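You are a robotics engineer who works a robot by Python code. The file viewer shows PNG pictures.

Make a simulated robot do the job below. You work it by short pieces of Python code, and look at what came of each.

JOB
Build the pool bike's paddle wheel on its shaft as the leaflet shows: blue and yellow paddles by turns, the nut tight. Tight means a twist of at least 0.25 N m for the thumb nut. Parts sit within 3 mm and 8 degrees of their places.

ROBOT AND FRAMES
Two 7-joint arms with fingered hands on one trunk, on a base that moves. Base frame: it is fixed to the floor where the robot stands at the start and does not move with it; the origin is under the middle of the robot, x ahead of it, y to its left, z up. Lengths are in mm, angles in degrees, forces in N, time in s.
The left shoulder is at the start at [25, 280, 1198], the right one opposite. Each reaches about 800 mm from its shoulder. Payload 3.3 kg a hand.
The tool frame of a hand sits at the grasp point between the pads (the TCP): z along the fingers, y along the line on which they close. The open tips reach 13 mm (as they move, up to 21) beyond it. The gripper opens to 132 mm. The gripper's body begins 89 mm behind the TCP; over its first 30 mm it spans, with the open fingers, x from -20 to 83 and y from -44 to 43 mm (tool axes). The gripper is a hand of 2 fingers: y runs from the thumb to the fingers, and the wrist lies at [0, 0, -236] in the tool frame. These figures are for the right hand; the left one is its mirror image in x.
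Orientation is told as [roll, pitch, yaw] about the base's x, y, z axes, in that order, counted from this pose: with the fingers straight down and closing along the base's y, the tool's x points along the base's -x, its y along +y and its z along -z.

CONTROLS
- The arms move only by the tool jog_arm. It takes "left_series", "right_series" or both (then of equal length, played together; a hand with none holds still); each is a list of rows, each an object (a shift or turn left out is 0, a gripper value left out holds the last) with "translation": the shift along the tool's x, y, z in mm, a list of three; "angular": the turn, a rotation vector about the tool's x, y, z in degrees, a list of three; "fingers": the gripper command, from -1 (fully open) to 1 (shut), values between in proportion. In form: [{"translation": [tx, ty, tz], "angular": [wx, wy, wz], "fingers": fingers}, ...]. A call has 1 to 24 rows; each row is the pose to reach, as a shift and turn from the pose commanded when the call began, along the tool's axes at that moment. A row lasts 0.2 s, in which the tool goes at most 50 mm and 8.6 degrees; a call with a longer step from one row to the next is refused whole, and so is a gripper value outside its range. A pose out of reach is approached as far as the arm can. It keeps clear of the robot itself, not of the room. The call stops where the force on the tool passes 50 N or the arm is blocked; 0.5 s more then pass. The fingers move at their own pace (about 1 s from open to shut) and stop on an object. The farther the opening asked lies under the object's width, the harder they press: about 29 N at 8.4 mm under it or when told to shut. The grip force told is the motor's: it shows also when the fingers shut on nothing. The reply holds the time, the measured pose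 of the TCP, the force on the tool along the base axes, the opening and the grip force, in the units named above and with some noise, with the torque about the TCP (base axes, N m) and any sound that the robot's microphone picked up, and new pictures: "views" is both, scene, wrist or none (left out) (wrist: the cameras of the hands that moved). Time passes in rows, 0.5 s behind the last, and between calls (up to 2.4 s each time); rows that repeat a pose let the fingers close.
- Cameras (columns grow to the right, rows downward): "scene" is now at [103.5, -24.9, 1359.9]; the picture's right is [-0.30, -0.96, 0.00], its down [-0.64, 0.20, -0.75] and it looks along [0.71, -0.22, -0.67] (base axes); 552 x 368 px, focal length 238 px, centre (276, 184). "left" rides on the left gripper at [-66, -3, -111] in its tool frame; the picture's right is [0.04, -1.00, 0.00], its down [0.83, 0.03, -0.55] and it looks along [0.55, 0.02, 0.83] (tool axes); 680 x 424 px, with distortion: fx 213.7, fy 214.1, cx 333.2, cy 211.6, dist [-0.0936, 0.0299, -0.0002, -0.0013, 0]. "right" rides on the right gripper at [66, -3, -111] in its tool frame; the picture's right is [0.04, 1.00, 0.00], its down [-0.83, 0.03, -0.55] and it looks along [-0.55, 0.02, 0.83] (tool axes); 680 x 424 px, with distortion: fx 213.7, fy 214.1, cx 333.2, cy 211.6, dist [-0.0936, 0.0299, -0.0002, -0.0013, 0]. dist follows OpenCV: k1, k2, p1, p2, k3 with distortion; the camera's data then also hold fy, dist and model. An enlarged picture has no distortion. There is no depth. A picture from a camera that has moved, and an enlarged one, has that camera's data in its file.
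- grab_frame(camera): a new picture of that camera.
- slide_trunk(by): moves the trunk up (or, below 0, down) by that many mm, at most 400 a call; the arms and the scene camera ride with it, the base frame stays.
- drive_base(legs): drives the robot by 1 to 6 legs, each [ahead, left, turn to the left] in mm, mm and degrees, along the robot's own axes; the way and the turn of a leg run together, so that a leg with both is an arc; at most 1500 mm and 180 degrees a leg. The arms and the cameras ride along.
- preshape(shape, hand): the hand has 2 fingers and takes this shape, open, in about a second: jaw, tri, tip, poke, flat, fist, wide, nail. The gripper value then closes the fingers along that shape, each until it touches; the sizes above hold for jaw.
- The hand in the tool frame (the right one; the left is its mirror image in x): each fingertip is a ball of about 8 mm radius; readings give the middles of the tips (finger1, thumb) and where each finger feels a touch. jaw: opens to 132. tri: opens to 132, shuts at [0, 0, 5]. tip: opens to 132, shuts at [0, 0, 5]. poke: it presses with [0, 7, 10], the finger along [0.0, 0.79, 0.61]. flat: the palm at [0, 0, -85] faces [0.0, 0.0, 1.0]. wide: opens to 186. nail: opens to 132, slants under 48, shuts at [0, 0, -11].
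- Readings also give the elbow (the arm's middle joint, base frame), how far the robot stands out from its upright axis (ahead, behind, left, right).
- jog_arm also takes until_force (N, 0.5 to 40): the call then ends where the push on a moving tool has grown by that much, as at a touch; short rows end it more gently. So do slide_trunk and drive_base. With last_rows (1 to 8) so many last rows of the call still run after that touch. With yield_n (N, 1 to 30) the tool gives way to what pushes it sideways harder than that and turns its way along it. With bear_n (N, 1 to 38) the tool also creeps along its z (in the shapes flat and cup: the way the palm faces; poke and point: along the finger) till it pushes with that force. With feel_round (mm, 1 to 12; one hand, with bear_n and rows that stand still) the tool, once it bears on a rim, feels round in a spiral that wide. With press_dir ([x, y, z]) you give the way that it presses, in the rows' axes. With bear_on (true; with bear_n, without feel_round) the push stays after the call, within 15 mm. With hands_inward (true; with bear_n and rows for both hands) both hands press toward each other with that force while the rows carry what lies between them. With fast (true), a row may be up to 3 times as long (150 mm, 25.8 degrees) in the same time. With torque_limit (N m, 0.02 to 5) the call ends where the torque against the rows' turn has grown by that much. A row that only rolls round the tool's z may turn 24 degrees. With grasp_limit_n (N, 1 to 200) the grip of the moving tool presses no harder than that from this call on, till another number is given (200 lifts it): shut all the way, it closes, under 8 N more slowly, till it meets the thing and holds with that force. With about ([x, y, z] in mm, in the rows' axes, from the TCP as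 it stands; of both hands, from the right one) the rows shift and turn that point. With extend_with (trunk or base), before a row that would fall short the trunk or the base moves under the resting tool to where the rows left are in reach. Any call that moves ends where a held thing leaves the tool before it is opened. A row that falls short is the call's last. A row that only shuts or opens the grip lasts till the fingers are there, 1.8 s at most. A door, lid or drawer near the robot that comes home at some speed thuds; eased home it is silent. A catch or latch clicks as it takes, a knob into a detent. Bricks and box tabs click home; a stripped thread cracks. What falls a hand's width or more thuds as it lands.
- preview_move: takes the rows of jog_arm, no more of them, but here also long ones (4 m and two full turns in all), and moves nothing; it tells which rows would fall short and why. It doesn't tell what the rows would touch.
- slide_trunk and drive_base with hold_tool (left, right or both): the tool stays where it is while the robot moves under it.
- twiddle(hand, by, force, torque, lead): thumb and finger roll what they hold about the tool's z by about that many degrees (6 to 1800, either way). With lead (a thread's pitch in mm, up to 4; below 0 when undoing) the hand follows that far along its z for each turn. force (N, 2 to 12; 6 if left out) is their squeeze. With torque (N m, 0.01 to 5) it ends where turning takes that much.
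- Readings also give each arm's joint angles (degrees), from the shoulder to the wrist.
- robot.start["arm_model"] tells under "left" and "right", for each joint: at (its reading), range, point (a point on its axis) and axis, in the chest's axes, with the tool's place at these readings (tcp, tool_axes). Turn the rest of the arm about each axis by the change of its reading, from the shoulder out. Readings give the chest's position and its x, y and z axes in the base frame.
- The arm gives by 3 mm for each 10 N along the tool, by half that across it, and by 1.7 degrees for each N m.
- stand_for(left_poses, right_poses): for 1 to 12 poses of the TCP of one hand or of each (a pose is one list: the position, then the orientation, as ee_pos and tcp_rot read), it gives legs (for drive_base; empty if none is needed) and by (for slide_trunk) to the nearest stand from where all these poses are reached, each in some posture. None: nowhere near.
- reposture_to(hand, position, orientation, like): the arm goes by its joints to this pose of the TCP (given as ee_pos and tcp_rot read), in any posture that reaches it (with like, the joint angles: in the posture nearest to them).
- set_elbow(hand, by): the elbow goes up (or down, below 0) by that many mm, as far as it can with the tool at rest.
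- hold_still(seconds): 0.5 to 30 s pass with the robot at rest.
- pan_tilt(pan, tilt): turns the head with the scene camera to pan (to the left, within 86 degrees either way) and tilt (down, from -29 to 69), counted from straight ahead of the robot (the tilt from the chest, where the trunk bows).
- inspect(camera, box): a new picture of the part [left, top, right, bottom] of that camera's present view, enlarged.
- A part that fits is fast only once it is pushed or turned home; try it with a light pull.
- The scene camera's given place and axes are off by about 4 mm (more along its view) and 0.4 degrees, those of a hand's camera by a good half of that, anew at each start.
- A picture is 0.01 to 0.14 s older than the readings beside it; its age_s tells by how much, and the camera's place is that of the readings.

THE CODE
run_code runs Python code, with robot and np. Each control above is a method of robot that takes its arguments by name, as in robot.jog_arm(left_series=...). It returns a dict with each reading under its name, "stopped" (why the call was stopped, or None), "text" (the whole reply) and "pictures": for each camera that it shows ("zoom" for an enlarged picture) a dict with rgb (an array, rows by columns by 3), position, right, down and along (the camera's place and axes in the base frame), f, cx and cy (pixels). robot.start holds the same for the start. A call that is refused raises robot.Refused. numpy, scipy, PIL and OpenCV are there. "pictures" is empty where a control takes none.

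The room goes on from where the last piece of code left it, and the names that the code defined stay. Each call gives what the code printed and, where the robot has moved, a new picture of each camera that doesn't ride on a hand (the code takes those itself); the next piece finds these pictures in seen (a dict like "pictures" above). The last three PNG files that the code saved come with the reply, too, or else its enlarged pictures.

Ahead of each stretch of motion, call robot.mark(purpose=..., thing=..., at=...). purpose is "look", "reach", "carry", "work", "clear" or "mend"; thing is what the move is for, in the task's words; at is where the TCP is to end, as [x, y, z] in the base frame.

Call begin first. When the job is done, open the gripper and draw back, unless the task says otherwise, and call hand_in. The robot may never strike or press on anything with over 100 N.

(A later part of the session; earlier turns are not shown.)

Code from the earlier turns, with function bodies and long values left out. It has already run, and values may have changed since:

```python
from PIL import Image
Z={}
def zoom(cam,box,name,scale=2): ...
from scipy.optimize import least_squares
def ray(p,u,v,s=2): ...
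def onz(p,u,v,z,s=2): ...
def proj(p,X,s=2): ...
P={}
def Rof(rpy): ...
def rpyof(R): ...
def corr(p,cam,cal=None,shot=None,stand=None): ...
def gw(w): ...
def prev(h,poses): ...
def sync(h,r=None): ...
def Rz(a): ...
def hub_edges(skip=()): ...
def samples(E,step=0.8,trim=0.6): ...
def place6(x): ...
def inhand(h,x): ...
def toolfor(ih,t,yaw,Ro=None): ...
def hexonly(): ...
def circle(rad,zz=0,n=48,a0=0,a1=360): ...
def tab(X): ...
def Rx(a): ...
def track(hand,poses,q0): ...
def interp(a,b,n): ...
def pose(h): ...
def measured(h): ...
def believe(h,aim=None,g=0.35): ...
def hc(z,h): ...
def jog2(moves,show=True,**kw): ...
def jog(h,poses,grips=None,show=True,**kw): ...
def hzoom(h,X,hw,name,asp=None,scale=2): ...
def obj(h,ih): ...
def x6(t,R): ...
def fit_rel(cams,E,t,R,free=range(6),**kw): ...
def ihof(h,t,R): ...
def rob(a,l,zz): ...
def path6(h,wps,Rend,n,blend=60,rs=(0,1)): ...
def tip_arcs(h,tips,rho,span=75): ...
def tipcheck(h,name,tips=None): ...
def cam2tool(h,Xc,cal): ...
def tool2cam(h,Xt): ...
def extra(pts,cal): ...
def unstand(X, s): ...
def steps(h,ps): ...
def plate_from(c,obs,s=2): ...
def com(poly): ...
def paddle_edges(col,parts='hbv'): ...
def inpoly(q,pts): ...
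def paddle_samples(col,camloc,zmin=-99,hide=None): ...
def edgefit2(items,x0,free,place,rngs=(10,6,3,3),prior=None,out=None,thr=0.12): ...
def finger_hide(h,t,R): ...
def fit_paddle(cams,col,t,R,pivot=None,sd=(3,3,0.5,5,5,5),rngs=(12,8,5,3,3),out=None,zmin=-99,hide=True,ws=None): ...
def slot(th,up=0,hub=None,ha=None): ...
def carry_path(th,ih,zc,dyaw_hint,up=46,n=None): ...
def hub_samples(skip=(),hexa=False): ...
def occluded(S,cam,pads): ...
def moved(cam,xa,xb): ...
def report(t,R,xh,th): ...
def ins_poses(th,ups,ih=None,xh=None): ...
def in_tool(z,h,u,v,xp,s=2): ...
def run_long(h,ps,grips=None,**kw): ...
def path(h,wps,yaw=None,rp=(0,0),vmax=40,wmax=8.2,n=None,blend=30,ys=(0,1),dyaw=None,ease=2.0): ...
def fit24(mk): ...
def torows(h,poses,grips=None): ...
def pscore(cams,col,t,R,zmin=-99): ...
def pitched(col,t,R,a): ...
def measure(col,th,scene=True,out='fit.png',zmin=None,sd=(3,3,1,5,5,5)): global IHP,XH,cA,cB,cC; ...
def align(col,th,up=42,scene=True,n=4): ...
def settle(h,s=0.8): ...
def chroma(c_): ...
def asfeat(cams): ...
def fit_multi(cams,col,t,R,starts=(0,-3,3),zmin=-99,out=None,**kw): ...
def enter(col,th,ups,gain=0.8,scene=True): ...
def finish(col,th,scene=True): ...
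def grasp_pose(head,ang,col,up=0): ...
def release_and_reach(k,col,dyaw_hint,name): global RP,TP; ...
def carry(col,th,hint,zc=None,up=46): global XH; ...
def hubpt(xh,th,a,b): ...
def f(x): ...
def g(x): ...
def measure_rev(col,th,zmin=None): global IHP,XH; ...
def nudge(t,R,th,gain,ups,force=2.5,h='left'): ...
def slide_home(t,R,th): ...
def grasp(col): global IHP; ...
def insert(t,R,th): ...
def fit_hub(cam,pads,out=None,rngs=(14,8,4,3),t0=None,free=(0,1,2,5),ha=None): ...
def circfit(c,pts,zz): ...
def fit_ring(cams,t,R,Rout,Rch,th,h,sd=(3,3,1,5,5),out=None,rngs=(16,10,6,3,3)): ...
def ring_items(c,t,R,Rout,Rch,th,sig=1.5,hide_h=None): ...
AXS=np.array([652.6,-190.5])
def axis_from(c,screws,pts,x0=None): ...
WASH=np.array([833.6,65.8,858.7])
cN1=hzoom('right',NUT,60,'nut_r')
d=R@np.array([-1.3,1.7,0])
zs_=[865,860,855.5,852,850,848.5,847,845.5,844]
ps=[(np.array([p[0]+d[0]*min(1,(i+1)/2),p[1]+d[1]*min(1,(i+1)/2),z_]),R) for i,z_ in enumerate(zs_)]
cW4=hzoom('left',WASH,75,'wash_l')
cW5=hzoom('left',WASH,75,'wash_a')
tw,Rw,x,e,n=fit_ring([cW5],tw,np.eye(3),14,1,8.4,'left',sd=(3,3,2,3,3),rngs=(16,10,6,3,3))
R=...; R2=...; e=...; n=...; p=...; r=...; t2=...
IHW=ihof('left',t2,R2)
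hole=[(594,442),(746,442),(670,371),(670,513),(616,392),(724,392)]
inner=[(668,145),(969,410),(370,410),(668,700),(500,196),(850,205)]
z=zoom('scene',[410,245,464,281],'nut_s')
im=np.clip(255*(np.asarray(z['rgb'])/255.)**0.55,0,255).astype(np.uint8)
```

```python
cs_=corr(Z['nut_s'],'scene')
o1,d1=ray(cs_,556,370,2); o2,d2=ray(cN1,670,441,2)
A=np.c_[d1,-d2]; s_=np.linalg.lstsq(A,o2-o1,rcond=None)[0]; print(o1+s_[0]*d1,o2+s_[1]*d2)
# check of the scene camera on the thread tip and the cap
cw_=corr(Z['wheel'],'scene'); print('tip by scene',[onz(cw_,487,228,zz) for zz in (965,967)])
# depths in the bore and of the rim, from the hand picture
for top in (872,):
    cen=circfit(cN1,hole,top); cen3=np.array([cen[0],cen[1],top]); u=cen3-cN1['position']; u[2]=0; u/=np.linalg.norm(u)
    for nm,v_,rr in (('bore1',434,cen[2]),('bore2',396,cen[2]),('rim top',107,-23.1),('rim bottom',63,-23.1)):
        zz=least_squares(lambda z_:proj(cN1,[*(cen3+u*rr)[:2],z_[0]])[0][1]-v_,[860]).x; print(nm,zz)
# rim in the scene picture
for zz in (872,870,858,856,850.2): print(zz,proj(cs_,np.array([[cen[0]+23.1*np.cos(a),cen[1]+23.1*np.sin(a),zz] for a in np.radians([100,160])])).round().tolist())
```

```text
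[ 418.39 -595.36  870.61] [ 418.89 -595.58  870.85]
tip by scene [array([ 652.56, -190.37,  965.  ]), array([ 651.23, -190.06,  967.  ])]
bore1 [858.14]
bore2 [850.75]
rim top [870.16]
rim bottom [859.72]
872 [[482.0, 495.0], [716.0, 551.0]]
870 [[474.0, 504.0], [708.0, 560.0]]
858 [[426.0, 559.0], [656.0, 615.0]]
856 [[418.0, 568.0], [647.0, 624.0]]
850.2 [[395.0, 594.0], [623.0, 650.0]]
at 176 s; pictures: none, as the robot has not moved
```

```python
NUT=np.array([418.7,-595.5,871.5])
p,R=pose('left'); tgt=np.array([*AXS,984.])+Rof([0,0,14])@[1.7,0.7,0]
psL=path('left',[[p[0]-12,p[1]-18,965],[735,-75,990],tgt],yaw=14,vmax=30,blend=60,ease=3.0)
N=len(psL); print(N,steps('left',psL)); print(np.array([q_ for q_,_ in psL]))
psR=path('right',[[NUT[0],NUT[1],870.]],yaw=-16,n=N)
robot.mark(purpose='carry',thing='white washer',at=[float(v) for v in tgt])
r=jog2({'left':(psL,None),'right':(psR,[gw(62)]*N)})
t_,R_=obj('left',IHW); cW7=hzoom('left',t_-[0,0,15],95,'wash_a',asp=0.8)
cN2=hzoom('right',NUT,100,'nut_r')
```

```text
16 (np.float64(28.556247558669813), np.float64(0.014863294117096356))
[[ 832.27   64.13  878.38]
 [ 830.34   61.24  893.2 ]
 [ 827.21   56.53  917.3 ]
 [ 820.81   47.18  943.28]
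 [ 808.72   29.83  962.13]
 [ 793.5     8.14  972.51]
 [ 777.35  -14.82  977.69]
 [ 761.11  -37.87  982.22]
 [ 744.69  -60.99  985.56]
 [ 728.1   -84.15  987.46]
 [ 711.37 -107.28  987.96]
 [ 694.55 -130.34  987.12]
 [ 677.72 -153.38  985.92]
 [ 663.13 -173.34  984.88]
 [ 654.15 -185.63  984.24]
 [ 650.78 -190.23  984.  ]]
t 179.8 pos [650.7, -190.7, 983.6] rot [0.4, 0.1, 13.9] F [-0.5, 0.7, 0.2] T [0.0, -0.03, 0.0] w 24.0 gf 4.8 stopped None
  q [116.4, -14.7, -106.0, 70.5, -77.0, 30.2, -64.3] tips [[-0.4, 18.5, -11.7], [-0.1, -21.6, -12.1]]
  | left_touch: [[-0.2, 12.3, -11.6], [0.1, -14.9, -11.1]]
  | left joints allow a turn about the tool's z of: [20.0, -240.0]
  | right joints allow a turn about the tool's z of: [130.0, -210.0]
  cam [ 650.89 -190.76  984.72] believed [ 650.79 -190.41  984.06] [ 0.12  0.01 13.97] aim [ 650.78 -190.23  984.  ]
t 179.8 pos [419.0, -595.1, 869.6] rot [0.3, -0.2, -15.8] F [-0.5, 0.0, 0.1] T [0.02, -0.02, -0.01] w 61.2 gf 0.0 stopped None
  q [123.6, 78.5, -133.4, 120.6, -76.5, -0.8, 38.8] tips [[-0.3, 39.4, 5.2], [0.6, -38.6, 5.1]]
  | left_touch: [[-0.2, 12.3, -11.6], [0.1, -14.9, -11.1]]
  | left joints allow a turn about the tool's z of: [20.0, -240.0]
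  | right joints allow a turn about the tool's z of: [130.0, -210.0]
  cam [ 420.15 -595.26  868.99] believed [ 419.01 -595.39  869.75] [  0.09  -0.08 -15.95] aim [ 418.7 -595.5  870. ]
at 180 s; pictures: scene, wash_a.png, nut_r.png
```

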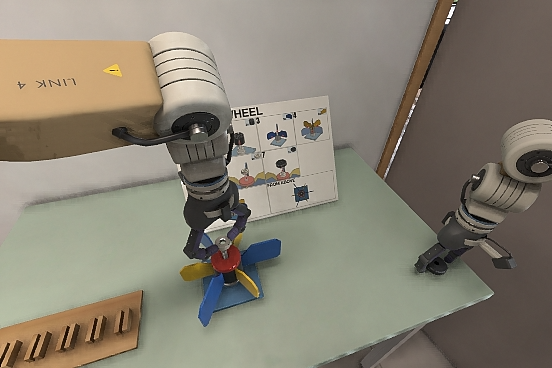

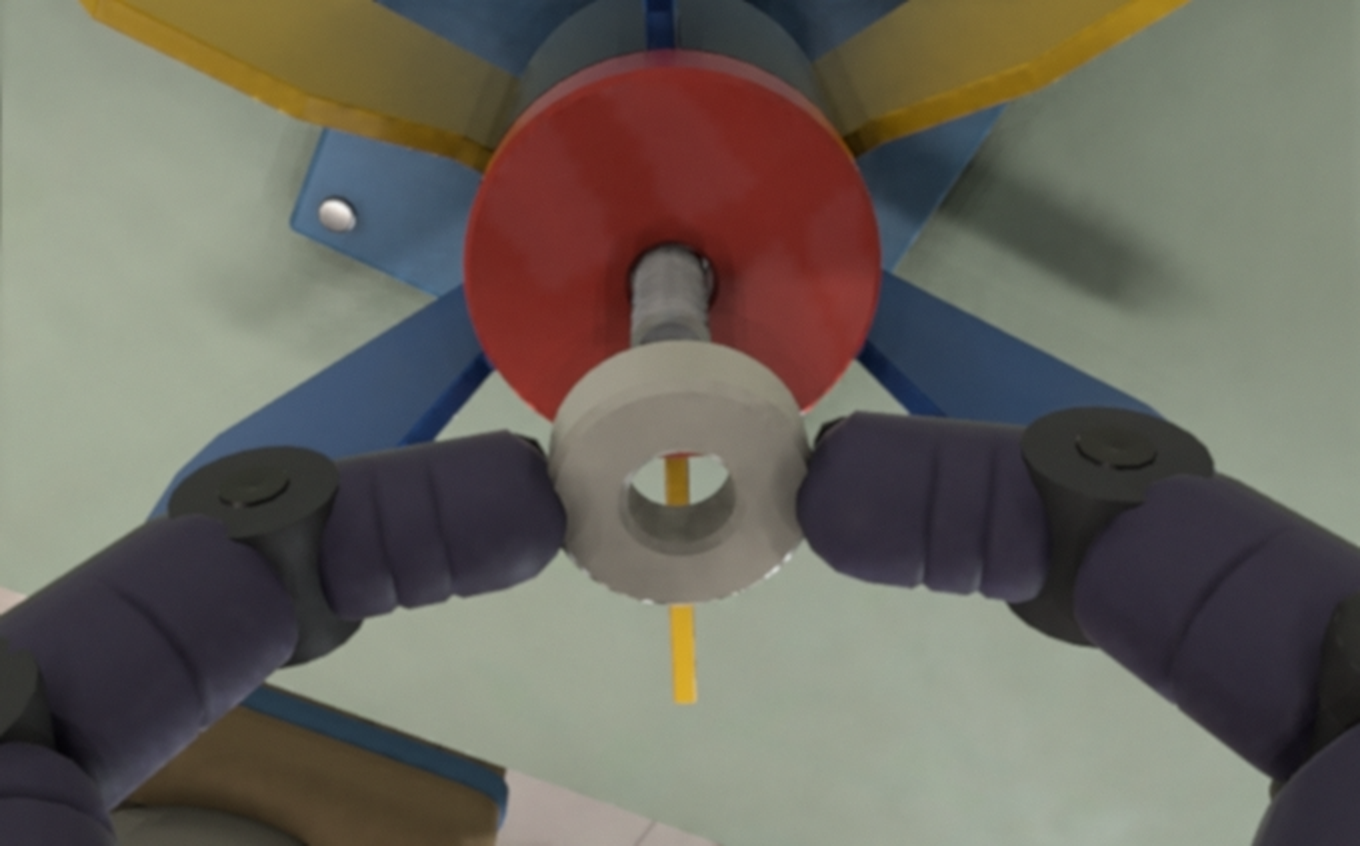

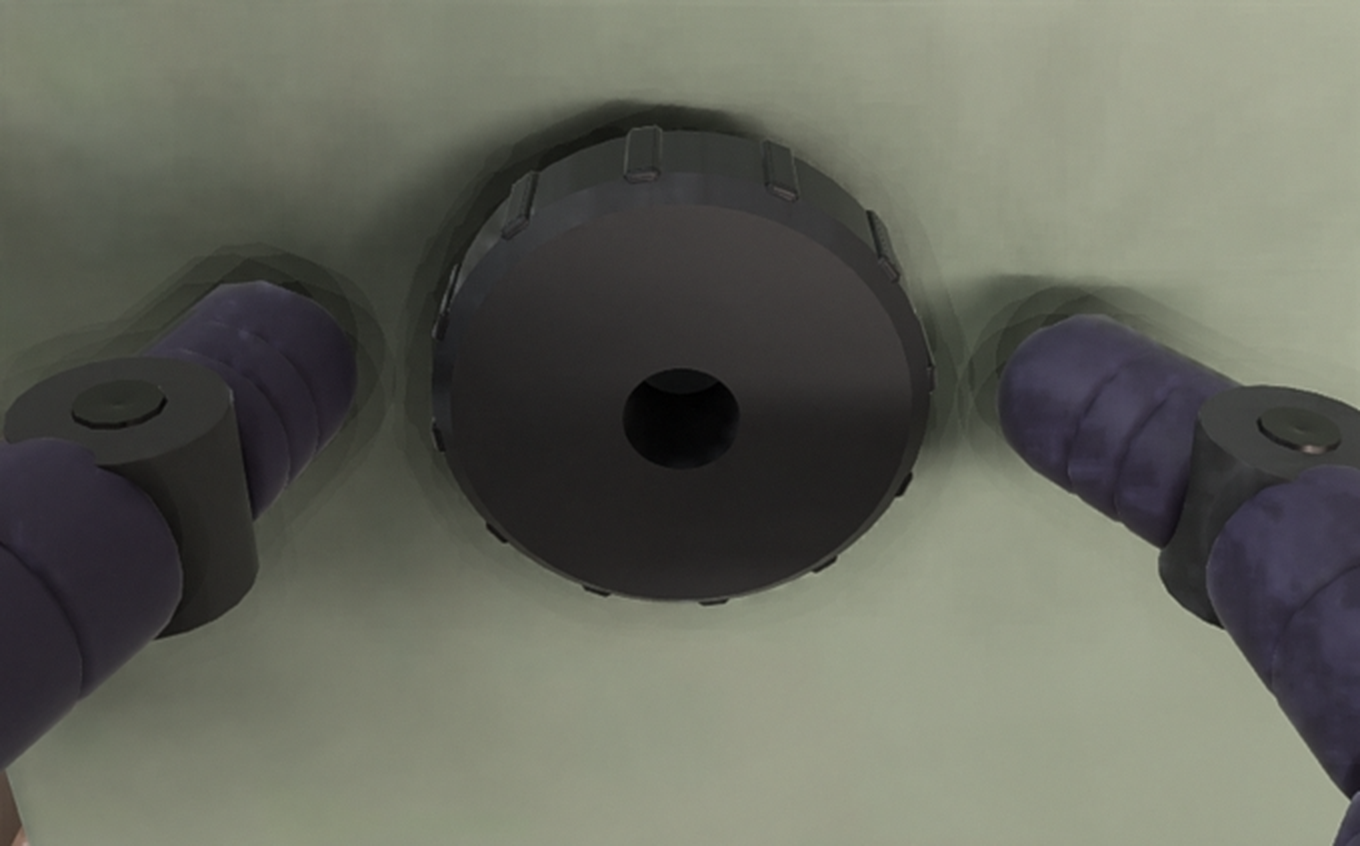

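```python
def fit_circles(c,t,E,sd=(3,3,1),rngs=(12,8,5,3,3),out=None,sig=1.5):
    S,D=samples(E,0.5,0.2); pl_=lambda x:(np.eye(3),np.array(t)+x[:3])
    x,e,n=edgefit2([(c,S,D,sig,1.)],np.zeros(3),range(3),pl_,rngs,prior=lambda x:x/np.array(sd),out=out); return pl_(x)[1],e,n
cW8=hzoom('left',np.array([*AXS,968.]),55,'wash_a',asp=0.95)
t_,R_=obj('left',IHW)
t2,R2,x,e,n=fit_ring([cW8],t_,R_,14,1,8.4,'left',sd=(3,3,2,6,6),rngs=(10,6,3,3),out='fit.png'); print('washer',t2,R2[:,2],x,e,n,'in tool',ihof('left',t2,R2)[1])
az=14.
tc,e,n=fit_circles(cW8,[*AXS,945.],circle(29,-9.0,20,az-50,az+50)+circle(29,-0.9,20,az+85,az+135)+circle(29,-0.9,20,az-135,az-85),sd=(3,3,3),out='fit2.png'); print('cap',tc,e,n)
print('screw',axis_from(cW7,{'BR':(338,214)},[])if False else '', {k:proj(cW7,v).round().tolist() for k,v in P.items() if k in('FL','FR','BL','BR')})
cs_=corr(zoom('scene',[203,228,248,278],'wash_s'),'scene')
```

```text
washer [ 652.68 -191.28  998.07] [ 0.02 -0.06  1.  ] [ 0.04 -0.6  -0.34  3.27  0.87] 0.16 719 in tool [ -1.63  -1.28 -14.02]
cap [ 652.67 -190.65  944.78] 0.06 423
screw  {'BL': [[535.0, -308.0]], 'BR': [[1030.0, -2.0]], 'FL': [[334.0, 217.0]], 'FR': [[755.0, 414.0]]}
at 180 s; pictures: fit.png, fit2.png, wash_s.png
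```

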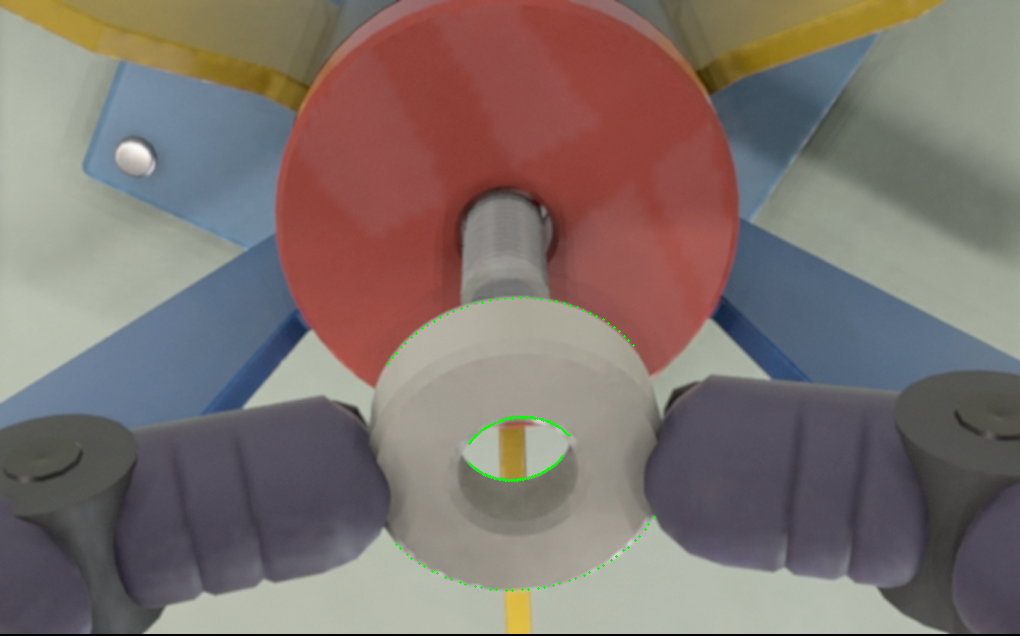

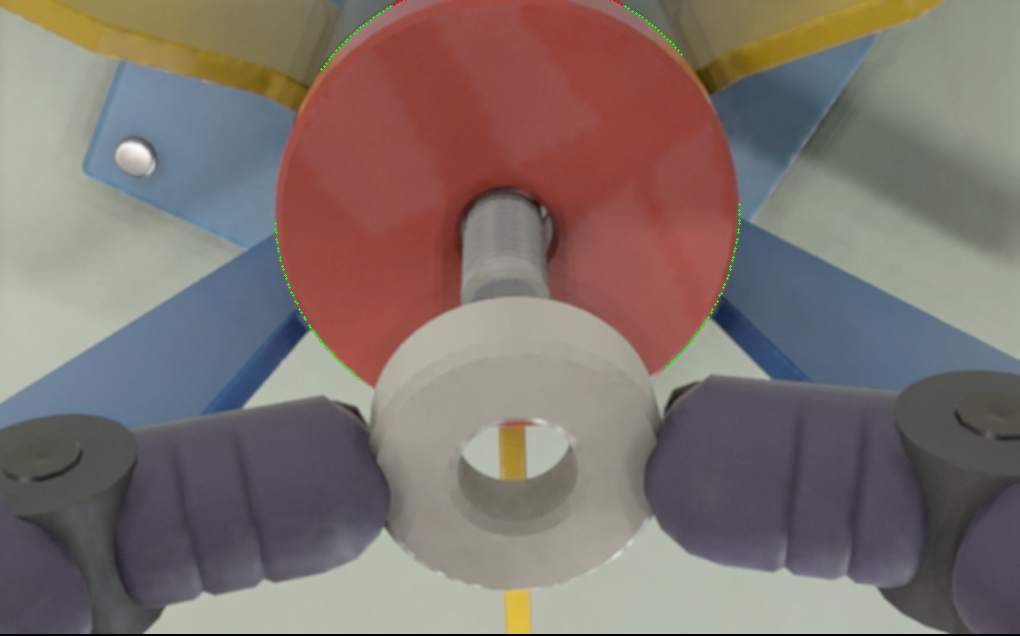

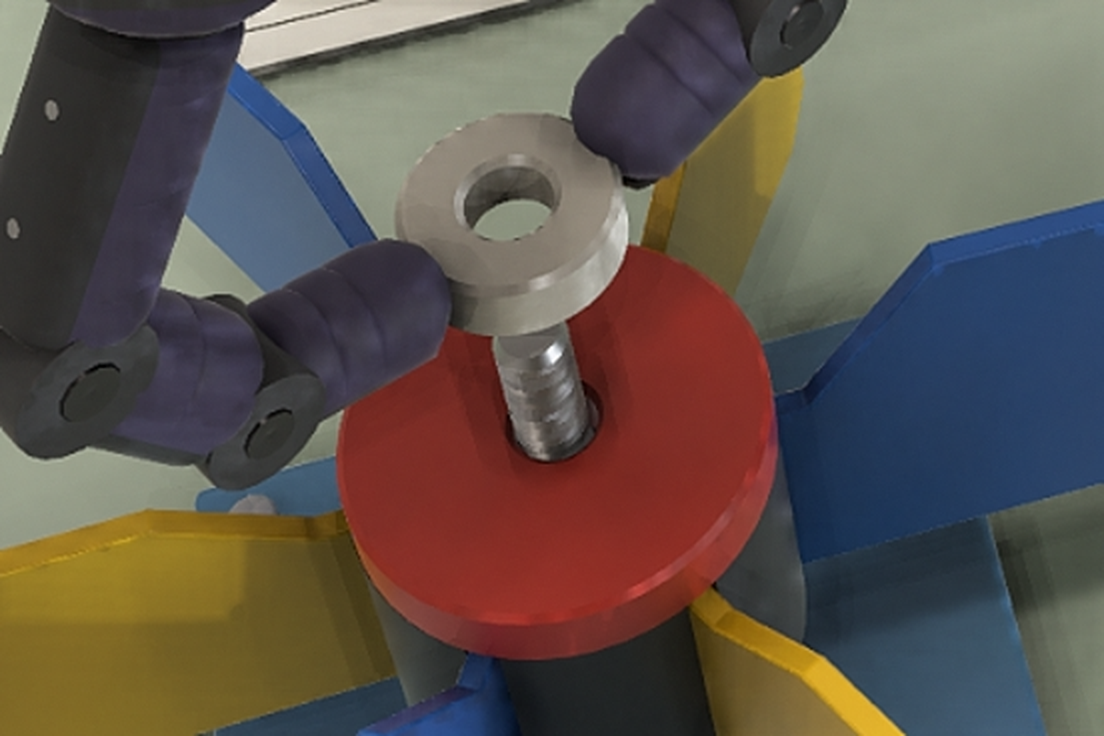

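```python
print('scene: washer',onz(cs_,510,198,997.5),'tip',onz(cs_,529,335,966.3),'cap',onz(cs_,554,421,944.8))
p,R=pose('left'); d=np.array([0.0,0.6,0])
zs_=[980,975,970,966,963.5,961.5,959.5,957.5,955,951.5,947.5,944.5,942.5,941,939.5,938]
ps=[(np.array([p[0]+d[0],p[1]+d[1],z_]),R) for z_ in zs_]
robot.mark(purpose='carry',thing='white washer',at=[float(ps[-1][0][0]),float(ps[-1][0][1]),941.0])
r=jog('left',ps,until_force=2.5)
cW9=hzoom('left',np.array([*AXS,953.]),85,'wash_a',asp=0.7); cs_=corr(zoom('scene',[203,238,253,280],'wash_s'),'scene')
```

```text
scene: washer [ 650.48 -191.45  997.5 ] tip [ 652.12 -189.96  966.3 ] cap [ 652.47 -190.45  944.8 ]
t 183.3 pos [651.8, -189.8, 940.4] rot [0.4, 0.1, 13.8] F [1.1, -0.4, 1.3] T [-0.02, 0.02, 0.0] w 24.0 gf 4.8 stopped stopped in row 15 (left hand): the force on the tool changed by as much as was asked; the commanded pose now lies on the row's line, as far along as the tool got
  q [113.3, -14.7, -112.0, 74.2, -68.8, 27.8, -59.6] tips [[-0.4, 18.5, -11.7], [-0.1, -21.6, -12.1]]
  | left_touch: [[-0.2, 12.2, -11.5], [-0.1, -16.0, -10.5]]
  | left joints allow a turn about the tool's z of: [20.0, -240.0]
  | stopped in row 15 (left hand): the force on the tool changed by as much as was asked; the commanded pose now lies on the row's line, as far along as the tool got
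  cam [ 651.29 -188.8   942.39] believed [ 651.54 -189.3   941.39] [ 0.31  0.03 13.9 ] aim [ 650.79 -189.81  938.  ]
at 183 s; pictures: scene, wash_a.png, wash_s.png
```

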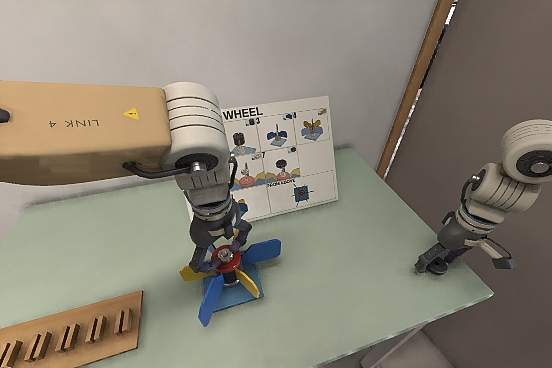

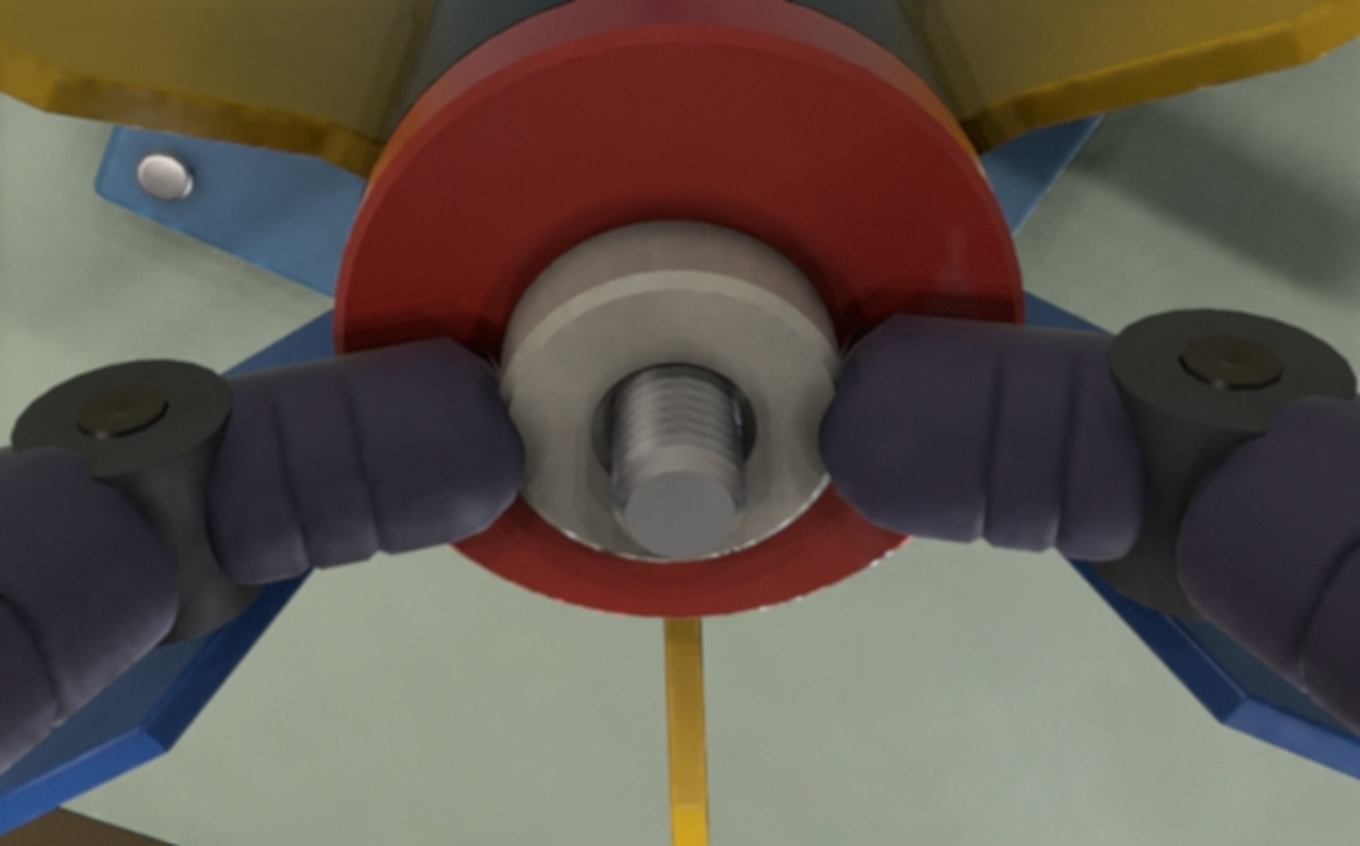

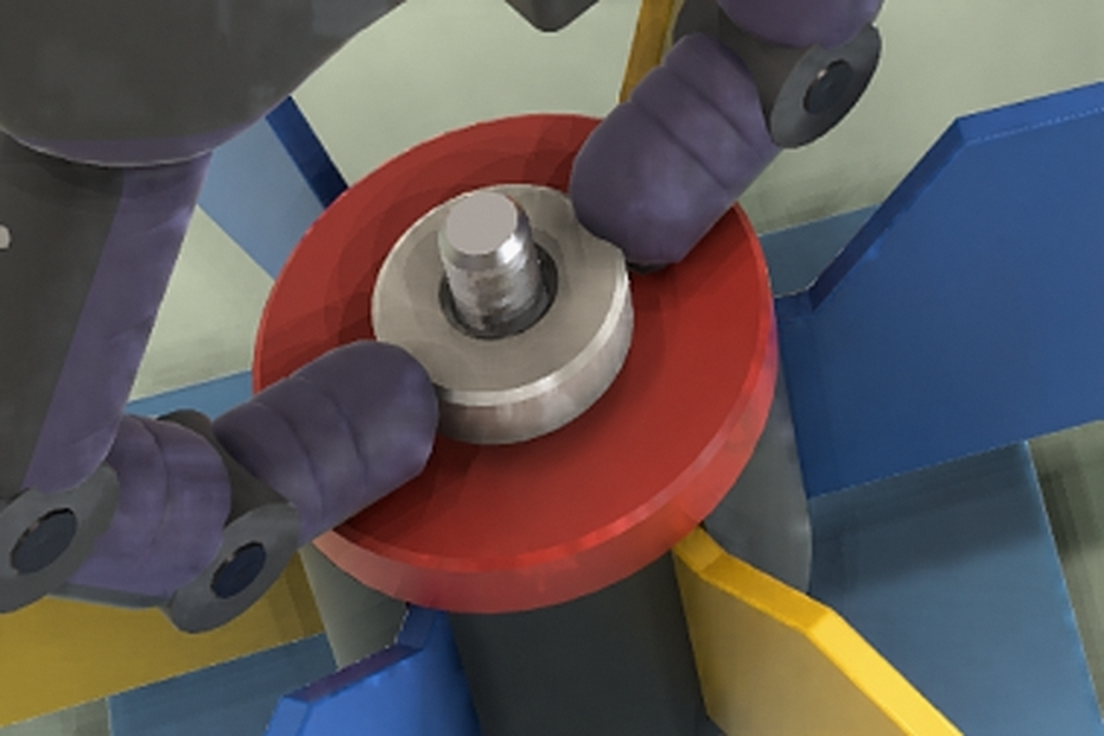

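```python
def nut_edges(c,t,full=True):
    cam=c['position']-t; az=np.degrees(np.arctan2(cam[1],cam[0]))
    return circle(5.39,0,24,0,360)+circle(21.07,0,30,az-75,az+75)+circle(23.1,-1.9,30,az+110,az+250)
for cc,nm in ((cN1,'fit.png'),(cN2,'fit2.png')):
    tn,e,n=fit_circles(cc,NUT,nut_edges(cc,NUT),sd=(3,3,3),rngs=(8,5,3,3),out=nm); print('nut',tn,e,n)
print('in tool',ihof('right',tn,np.eye(3))[1])
print(circfit(cN2,[(623,418),(739,418),(681,368),(681,468)],872))
# yaw range of the right hand at the shaft
for yaw in (134,104,74,60,44,14,-46,-76,-106,-120):
    r=robot.preview_move(right_series=torows('right',[(np.array([NUT[0],NUT[1],960]),Rof([0,0,-16])),(np.array([560,-400,1010]),Rof([0,0,(yaw-16)/2])),(np.array([600,-330,1000]),Rof([0,0,yaw]))])); print(yaw,r['text'][:160].split('\n')[0])
```

```text
nut [ 418.38 -595.46  872.35] 0.12 529
nut [ 418.   -595.12  871.71] 0.14 518
in tool [ 1.04 -0.01 -1.95]
[ 417.79 -595.11    5.34]
134 right hand would fall short: row 1 (row 1: joint 3, 5 at its end (1 is at the shoulder); short by 12.0 mm and 0.0 degrees; another posture of the arm reaches th
104 right hand would fall short: row 1 (row 1: joint 3, 5 at its end (1 is at the shoulder); short by 12.0 mm and 0.0 degrees; another posture of the arm reaches th
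74 right hand would fall short: row 1 (row 1: joint 3, 5 at its end (1 is at the shoulder); short by 12.0 mm and 0.0 degrees; another posture of the arm reaches th
60 right hand would fall short: row 1 (row 1: joint 3, 5 at its end (1 is at the shoulder); short by 12.0 mm and 0.0 degrees; another posture of the arm reaches th
44 right hand would fall short: row 1 (row 1: joint 3, 5 at its end (1 is at the shoulder); short by 12.0 mm and 0.0 degrees; another posture of the arm reaches th
14 right hand would fall short: row 1 (row 1: joint 3, 5 at its end (1 is at the shoulder); short by 12.0 mm and 0.0 degrees; another posture of the arm reaches th
-46 right hand would fall short: row 1 (row 1: joint 3, 5 at its end (1 is at the shoulder); short by 12.0 mm and 0.0 degrees; another posture of the arm reaches th
-76 right hand would fall short: row 1 (row 1: joint 3, 5 at its end (1 is at the shoulder); short by 12.0 mm and 0.0 degrees; another posture of the arm reaches th
-106 right hand would fall short: row 1 (row 1: joint 3, 5 at its end (1 is at the shoulder); short by 12.0 mm and 0.0 degrees; another posture of the arm reaches th
-120 right hand would fall short: row 1, 3 (row 1: joint 3, 5 at its end (1 is at the shoulder); short by 12.0 mm and 0.0 degrees; another posture of the arm reaches
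at 183 s; pictures: scene, fit.png, fit2.png
```

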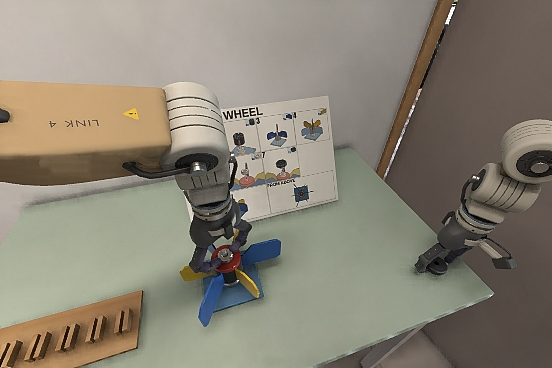

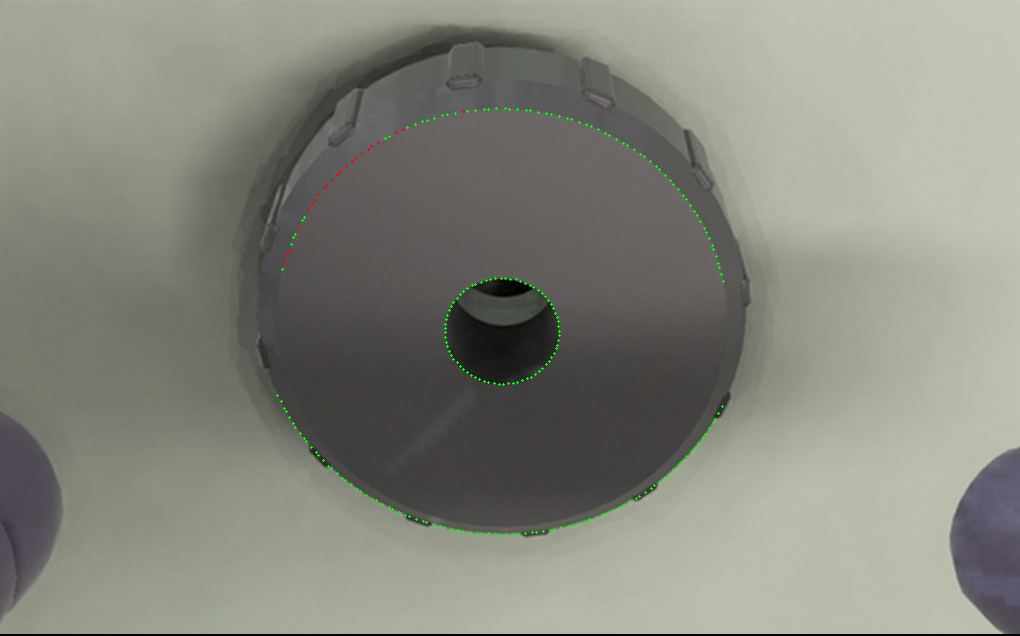

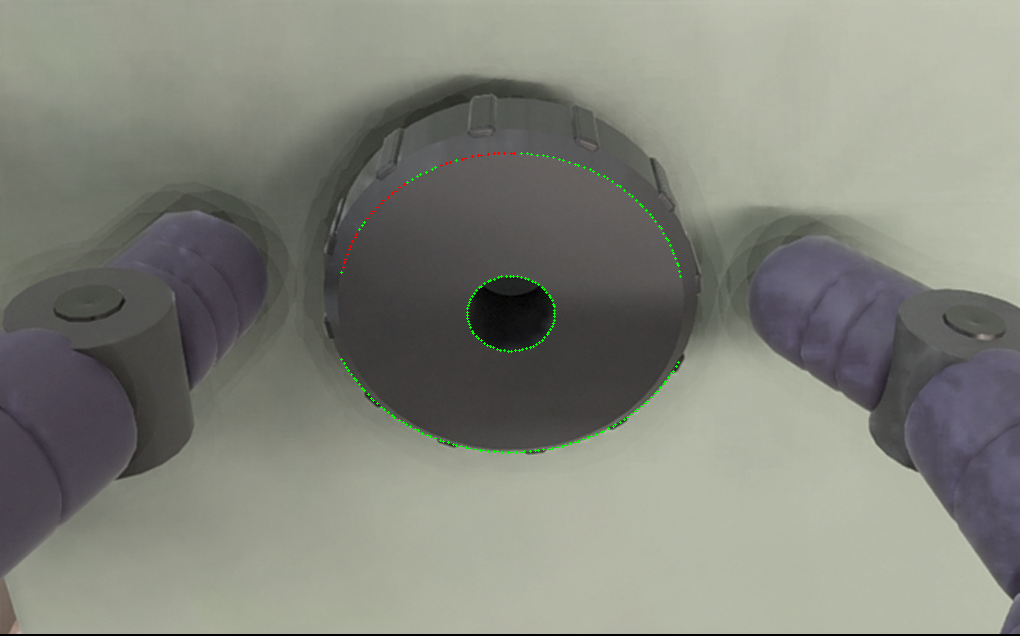

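```python
p,R=pose('left'); pr_,Rr_=pose('right')
up=path('left',[[p[0],p[1],992],[745,110,1020]],yaw=14,vmax=40,blend=16,ease=2.5)
psL=[(p,R),(p,R)]+up; N=len(psL); print(N,steps('left',psL)); print(np.array([q_ for q_,_ in psL]))
pg=pr_+Rr_@np.array([0.9,0,0])
robot.mark(purpose='clear',thing='white washer (left hand), while the right hand grips the thumb nut',at=[745.,110.,1020.])
r=jog2({'left':(psL,[gw(38)]*N),'right':([(pg,Rr_)]*N,[None,None]+[1.0]*(N-2))},grasp_limit_n=8)
cN3=hzoom('right',NUT,100,'nut_r'); tn,e,n=fit_circles(cN3,NUT,nut_edges(cN3,NUT),sd=(3,3,3),rngs=(12,8,5,3,3)); print('nut',tn,e,n,'in tool',ihof('right',tn,np.eye(3))[1])
cs_=corr(zoom('scene',[203,238,253,280],'wash_s'),'scene')
```

```text
14 (np.float64(36.881835911793225), np.float64(0.033156574800323024))
[[ 651.54 -189.3   941.39]
 [ 651.54 -189.3   941.39]
 [ 651.54 -189.3   950.25]
 [ 651.54 -189.3   973.85]
 [ 658.72 -166.32  994.15]
 [ 669.67 -131.25  997.43]
 [ 680.62  -96.19 1000.71]
 [ 691.57  -61.12 1003.99]
 [ 702.52  -26.06 1007.27]
 [ 713.47    9.01 1010.55]
 [ 724.42   44.08 1013.83]
 [ 735.36   79.14 1017.11]
 [ 742.37  101.58 1019.21]
 [ 745.    110.   1020.  ]]
t 187.4 pos [746.6, 110.4, 1019.2] rot [-0.1, 0.1, 13.8] F [-1.1, -0.3, 0.3] T [0.03, -0.03, -0.03] w 39.1 gf 0.1 stopped None
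  q [132.0, 38.5, -122.5, 106.0, -76.4, 28.1, -87.6] tips [[0.1, 27.3, -11.4], [0.3, -28.2, -12.6]]
  | right_touch: [[0.5, 22.8, 3.9], [-0.5, -22.0, 4.8]]
  | left joints allow a turn about the tool's z of: [90.0, -260.0]
  | right joints allow a turn about the tool's z of: [130.0, -210.0]
  cam [ 745.77  110.59 1020.31] believed [ 745.41  110.17 1019.91] [-0.03  0.03 13.94] aim [ 745.  110. 1020.]
t 187.4 pos [419.0, -595.0, 869.6] rot [0.3, -0.2, -15.8] F [0.0, -0.2, 0.5] T [0.0, 0.01, -0.02] w 40.1 gf 7.5 stopped None
  q [123.4, 78.7, -133.5, 120.1, -76.2, -0.9, 38.2] tips [[0.2, 28.6, 5.0], [0.0, -27.8, 4.8]]
  | right_touch: [[0.5, 22.8, 3.9], [-0.5, -22.0, 4.8]]
  | left joints allow a turn about the tool's z of: [90.0, -260.0]
  | right joints allow a turn about the tool's z of: [130.0, -210.0]
  cam [ 420.17 -595.06  869.  ] believed [ 418.65 -595.1   869.59] [  0.16  -0.13 -15.92] aim [ 418.14 -595.14  869.75]
nut [ 417.65 -594.34  872.19] 0.15 526 in tool [ 1.16  0.47 -2.59]
at 187 s; pictures: scene, nut_r.png, wash_s.png
```

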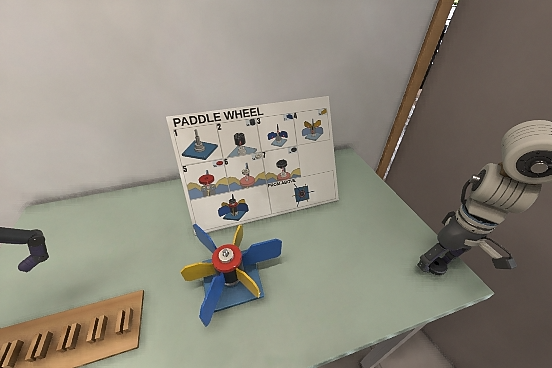

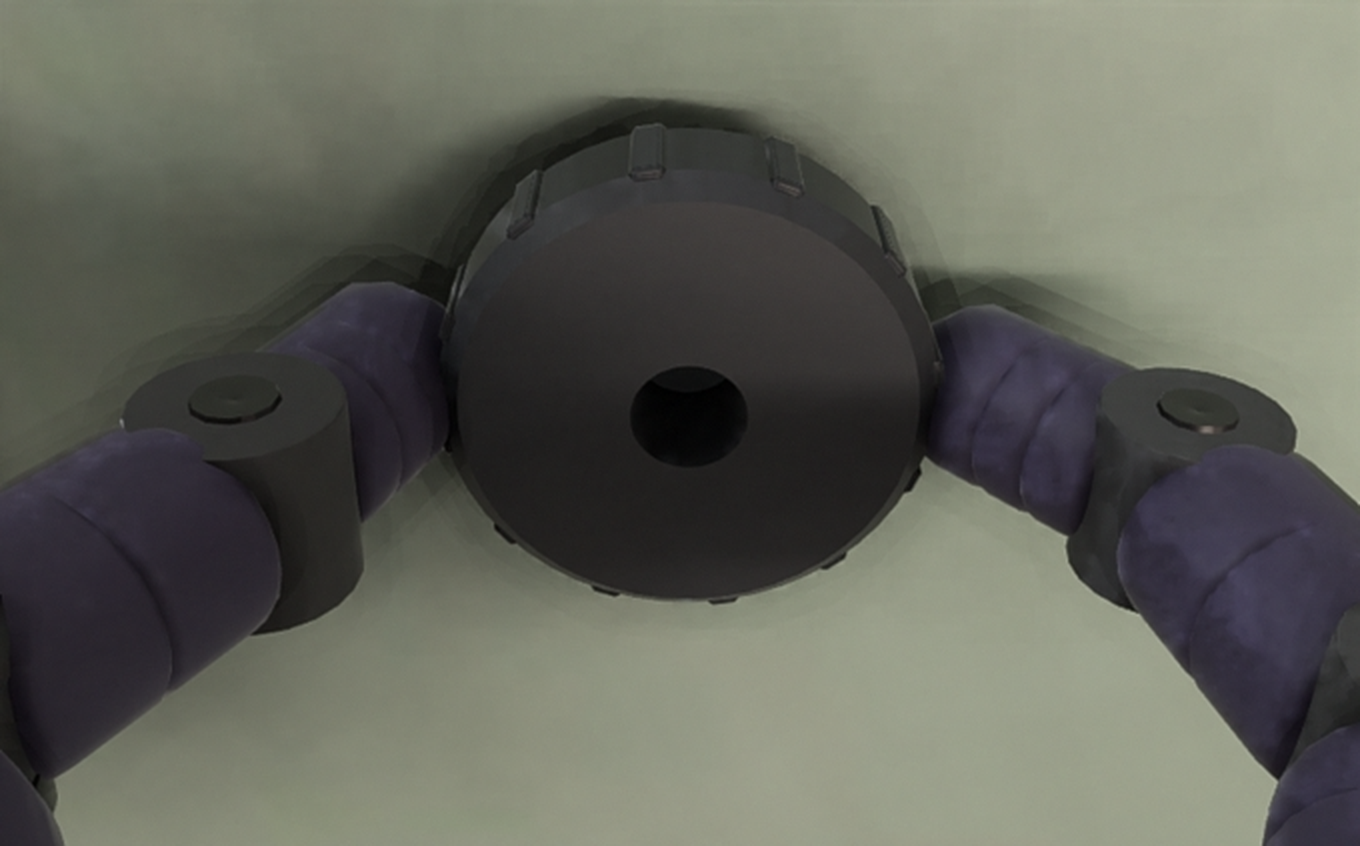

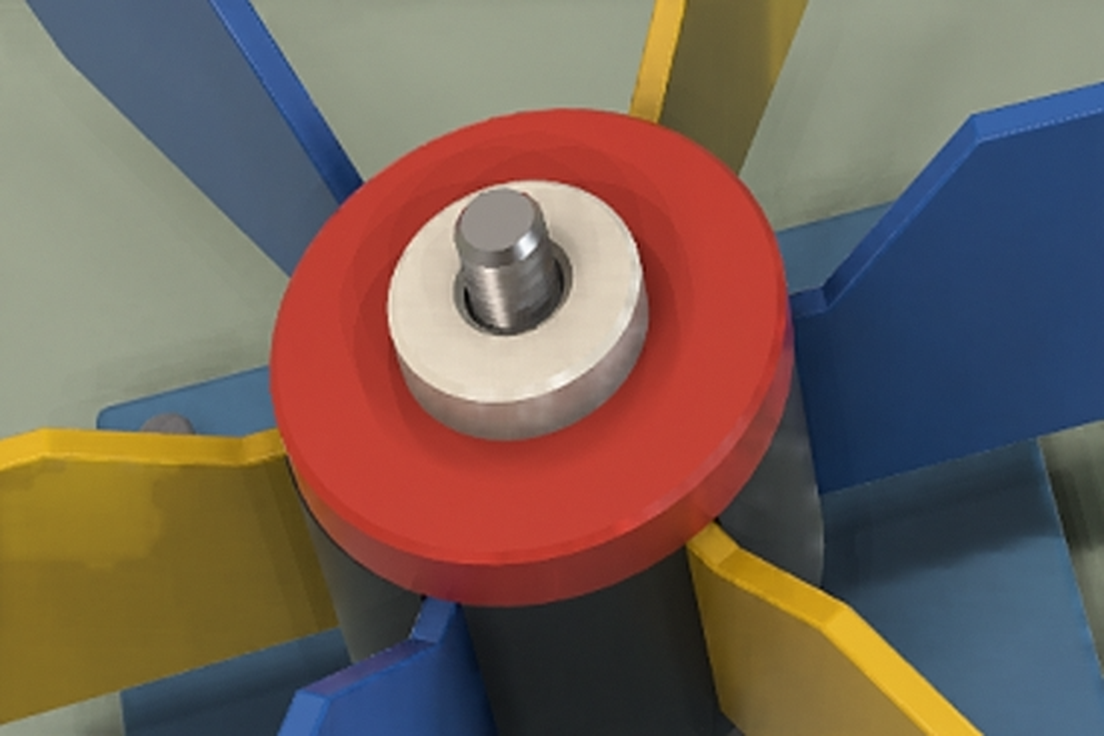

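```python
IHN=ihof('right',tn,np.eye(3))
p,R=pose('right')
def nutpath(yaw,zh=1002.):
    tgt=np.array([*AXS,zh])-Rof([0,0,yaw])@np.array([1.1,0.4,0])
    return path('right',[[p[0]+3,p[1]+3,905],[560,-365,1015],tgt],yaw=yaw,vmax=36,blend=70,ease=3.0,ys=(0.08,0.92))
for yaw in (14,44,59,74,104,134):
    ps=nutpath(yaw); r=robot.preview_move(right_series=torows('right',ps)); print(yaw,len(ps),r['text'][:260].split('\n')[0])
ps=nutpath(44)[1::2]+[nutpath(44)[-1]]
turn=[(np.array([*AXS,984.]),Rof([0,0,y_])) for y_ in (44,14,-16,-46,-76,-91,-106,-121,-136)]
r=robot.preview_move(right_series=torows('right',ps+turn)); print(len(ps),r['text'][:600]); print([k for k in r])
```

```text
14 18 every row is in reach
44 18 every row is in reach
59 18 every row is in reach
74 18 every row is in reach
104 20 every row is in reach
134 24 every row is in reach
10 right hand would fall short: row 18, 19 (row 18: joint 5, 7 at its end (1 is at the shoulder); short by 1.0 mm and 14.0 degrees; another posture of the arm reaches the last pose; with extend_with the robot looks for a place from which the rows are in reach)
right fingertips at the last pose, as now bent (base frame): [[671.0, -210.0, 980.0], [632.0, -170.0, 980.0]]
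['stopped', 'text', 'right hand would fall short', 'right fingertips at the last pose, as now bent (base frame)', 'pictures']
at 187 s; pictures: scene
```

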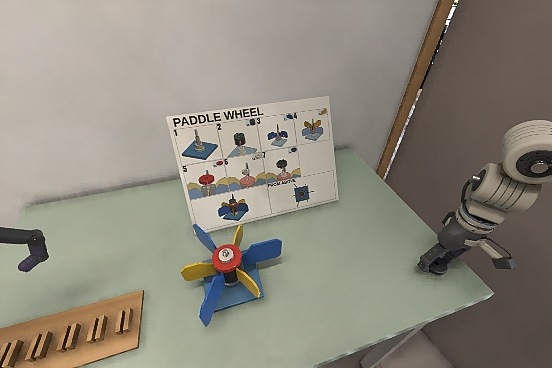

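```python
ps=nutpath(134); print(len(ps),steps('right',ps)); print(np.array([np.r_[q_,rpyof(R_)[2]] for q_,R_ in ps]).round(0))
turn=[(np.array([*AXS,984.]),Rof([0,0,y_])) for y_ in (134,104,74,44,14,-16,-46,-76,-100)]
r=robot.preview_move(right_series=torows('right',ps[1::2]+turn)); print(r['text'][:400])
if r['text'].startswith('every'):
    robot.mark(purpose='carry',thing='thumb nut',at=[float(v) for v in ps[-1][0]])
    r=jog('right',ps)
    t_,R_=obj('right',IHN); cN4=hzoom('right',t_-[0,0,22],100,'nut_r',asp=0.8)
    cs_=corr(zoom('scene',[197,222,257,277],'nut_s'),'scene')
```

```text
24 (np.float64(25.19524817250092), np.float64(7.955460848086924))
[[ 419. -595.  877.  -16.]
 [ 422. -591.  894.  -16.]
 [ 432. -575.  910.  -13.]
 [ 443. -557.  921.   -5.]
 [ 454. -540.  930.    3.]
 [ 465. -522.  939.   11.]
 [ 476. -503.  948.   19.]
 [ 487. -485.  957.   27.]
 [ 498. -467.  965.   35.]
 [ 509. -449.  974.   43.]
 [ 520. -431.  983.   51.]
 [ 531. -413.  992.   59.]
 [ 542. -394.  999.   67.]
 [ 553. -375. 1005.   75.]
 [ 564. -355. 1008.   83.]
 [ 575. -335. 1011.   91.]
 [ 586. -315. 1011.   99.]
 [ 597. -295. 1010.  107.]
 [ 607. -275. 1008.  115.]
 [ 618. -255. 1007.  123.]
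 [ 629. -234. 1005.  131.]
 [ 640. -212. 1004.  134.]
 [ 649. -196. 1002.  134.]
 [ 652. -189. 1002.  134.]]
every row is in reach
right fingertips at the last pose, as now bent (base frame): [[679.0, -195.0, 980.0], [624.0, -185.0, 980.0]]
t 193.5 pos [651.4, -189.9, 1001.4] rot [-0.2, 0.0, 134.0] F [0.4, 0.4, 0.0] T [-0.03, 0.01, 0.02] w 40.0 gf 8.3 stopped None
  q [125.9, -12.6, -115.4, 79.4, -62.7, 38.6, -56.7] tips [[0.2, 28.6, 5.0], [0.0, -27.8, 4.8]]
  | right_touch: [[-0.2, 23.3, 5.6], [0.2, -22.3, 5.0]]
  | right joints allow a turn about the tool's z of: [240.0, -10.0]
  cam [ 650.98 -188.88 1002.51] believed [ 651.8  -189.42 1001.98] [ -0.05  -0.   133.99] aim [ 652.12 -189.43 1002.  ]
at 193 s; pictures: scene, nut_r.png, nut_s.png
```

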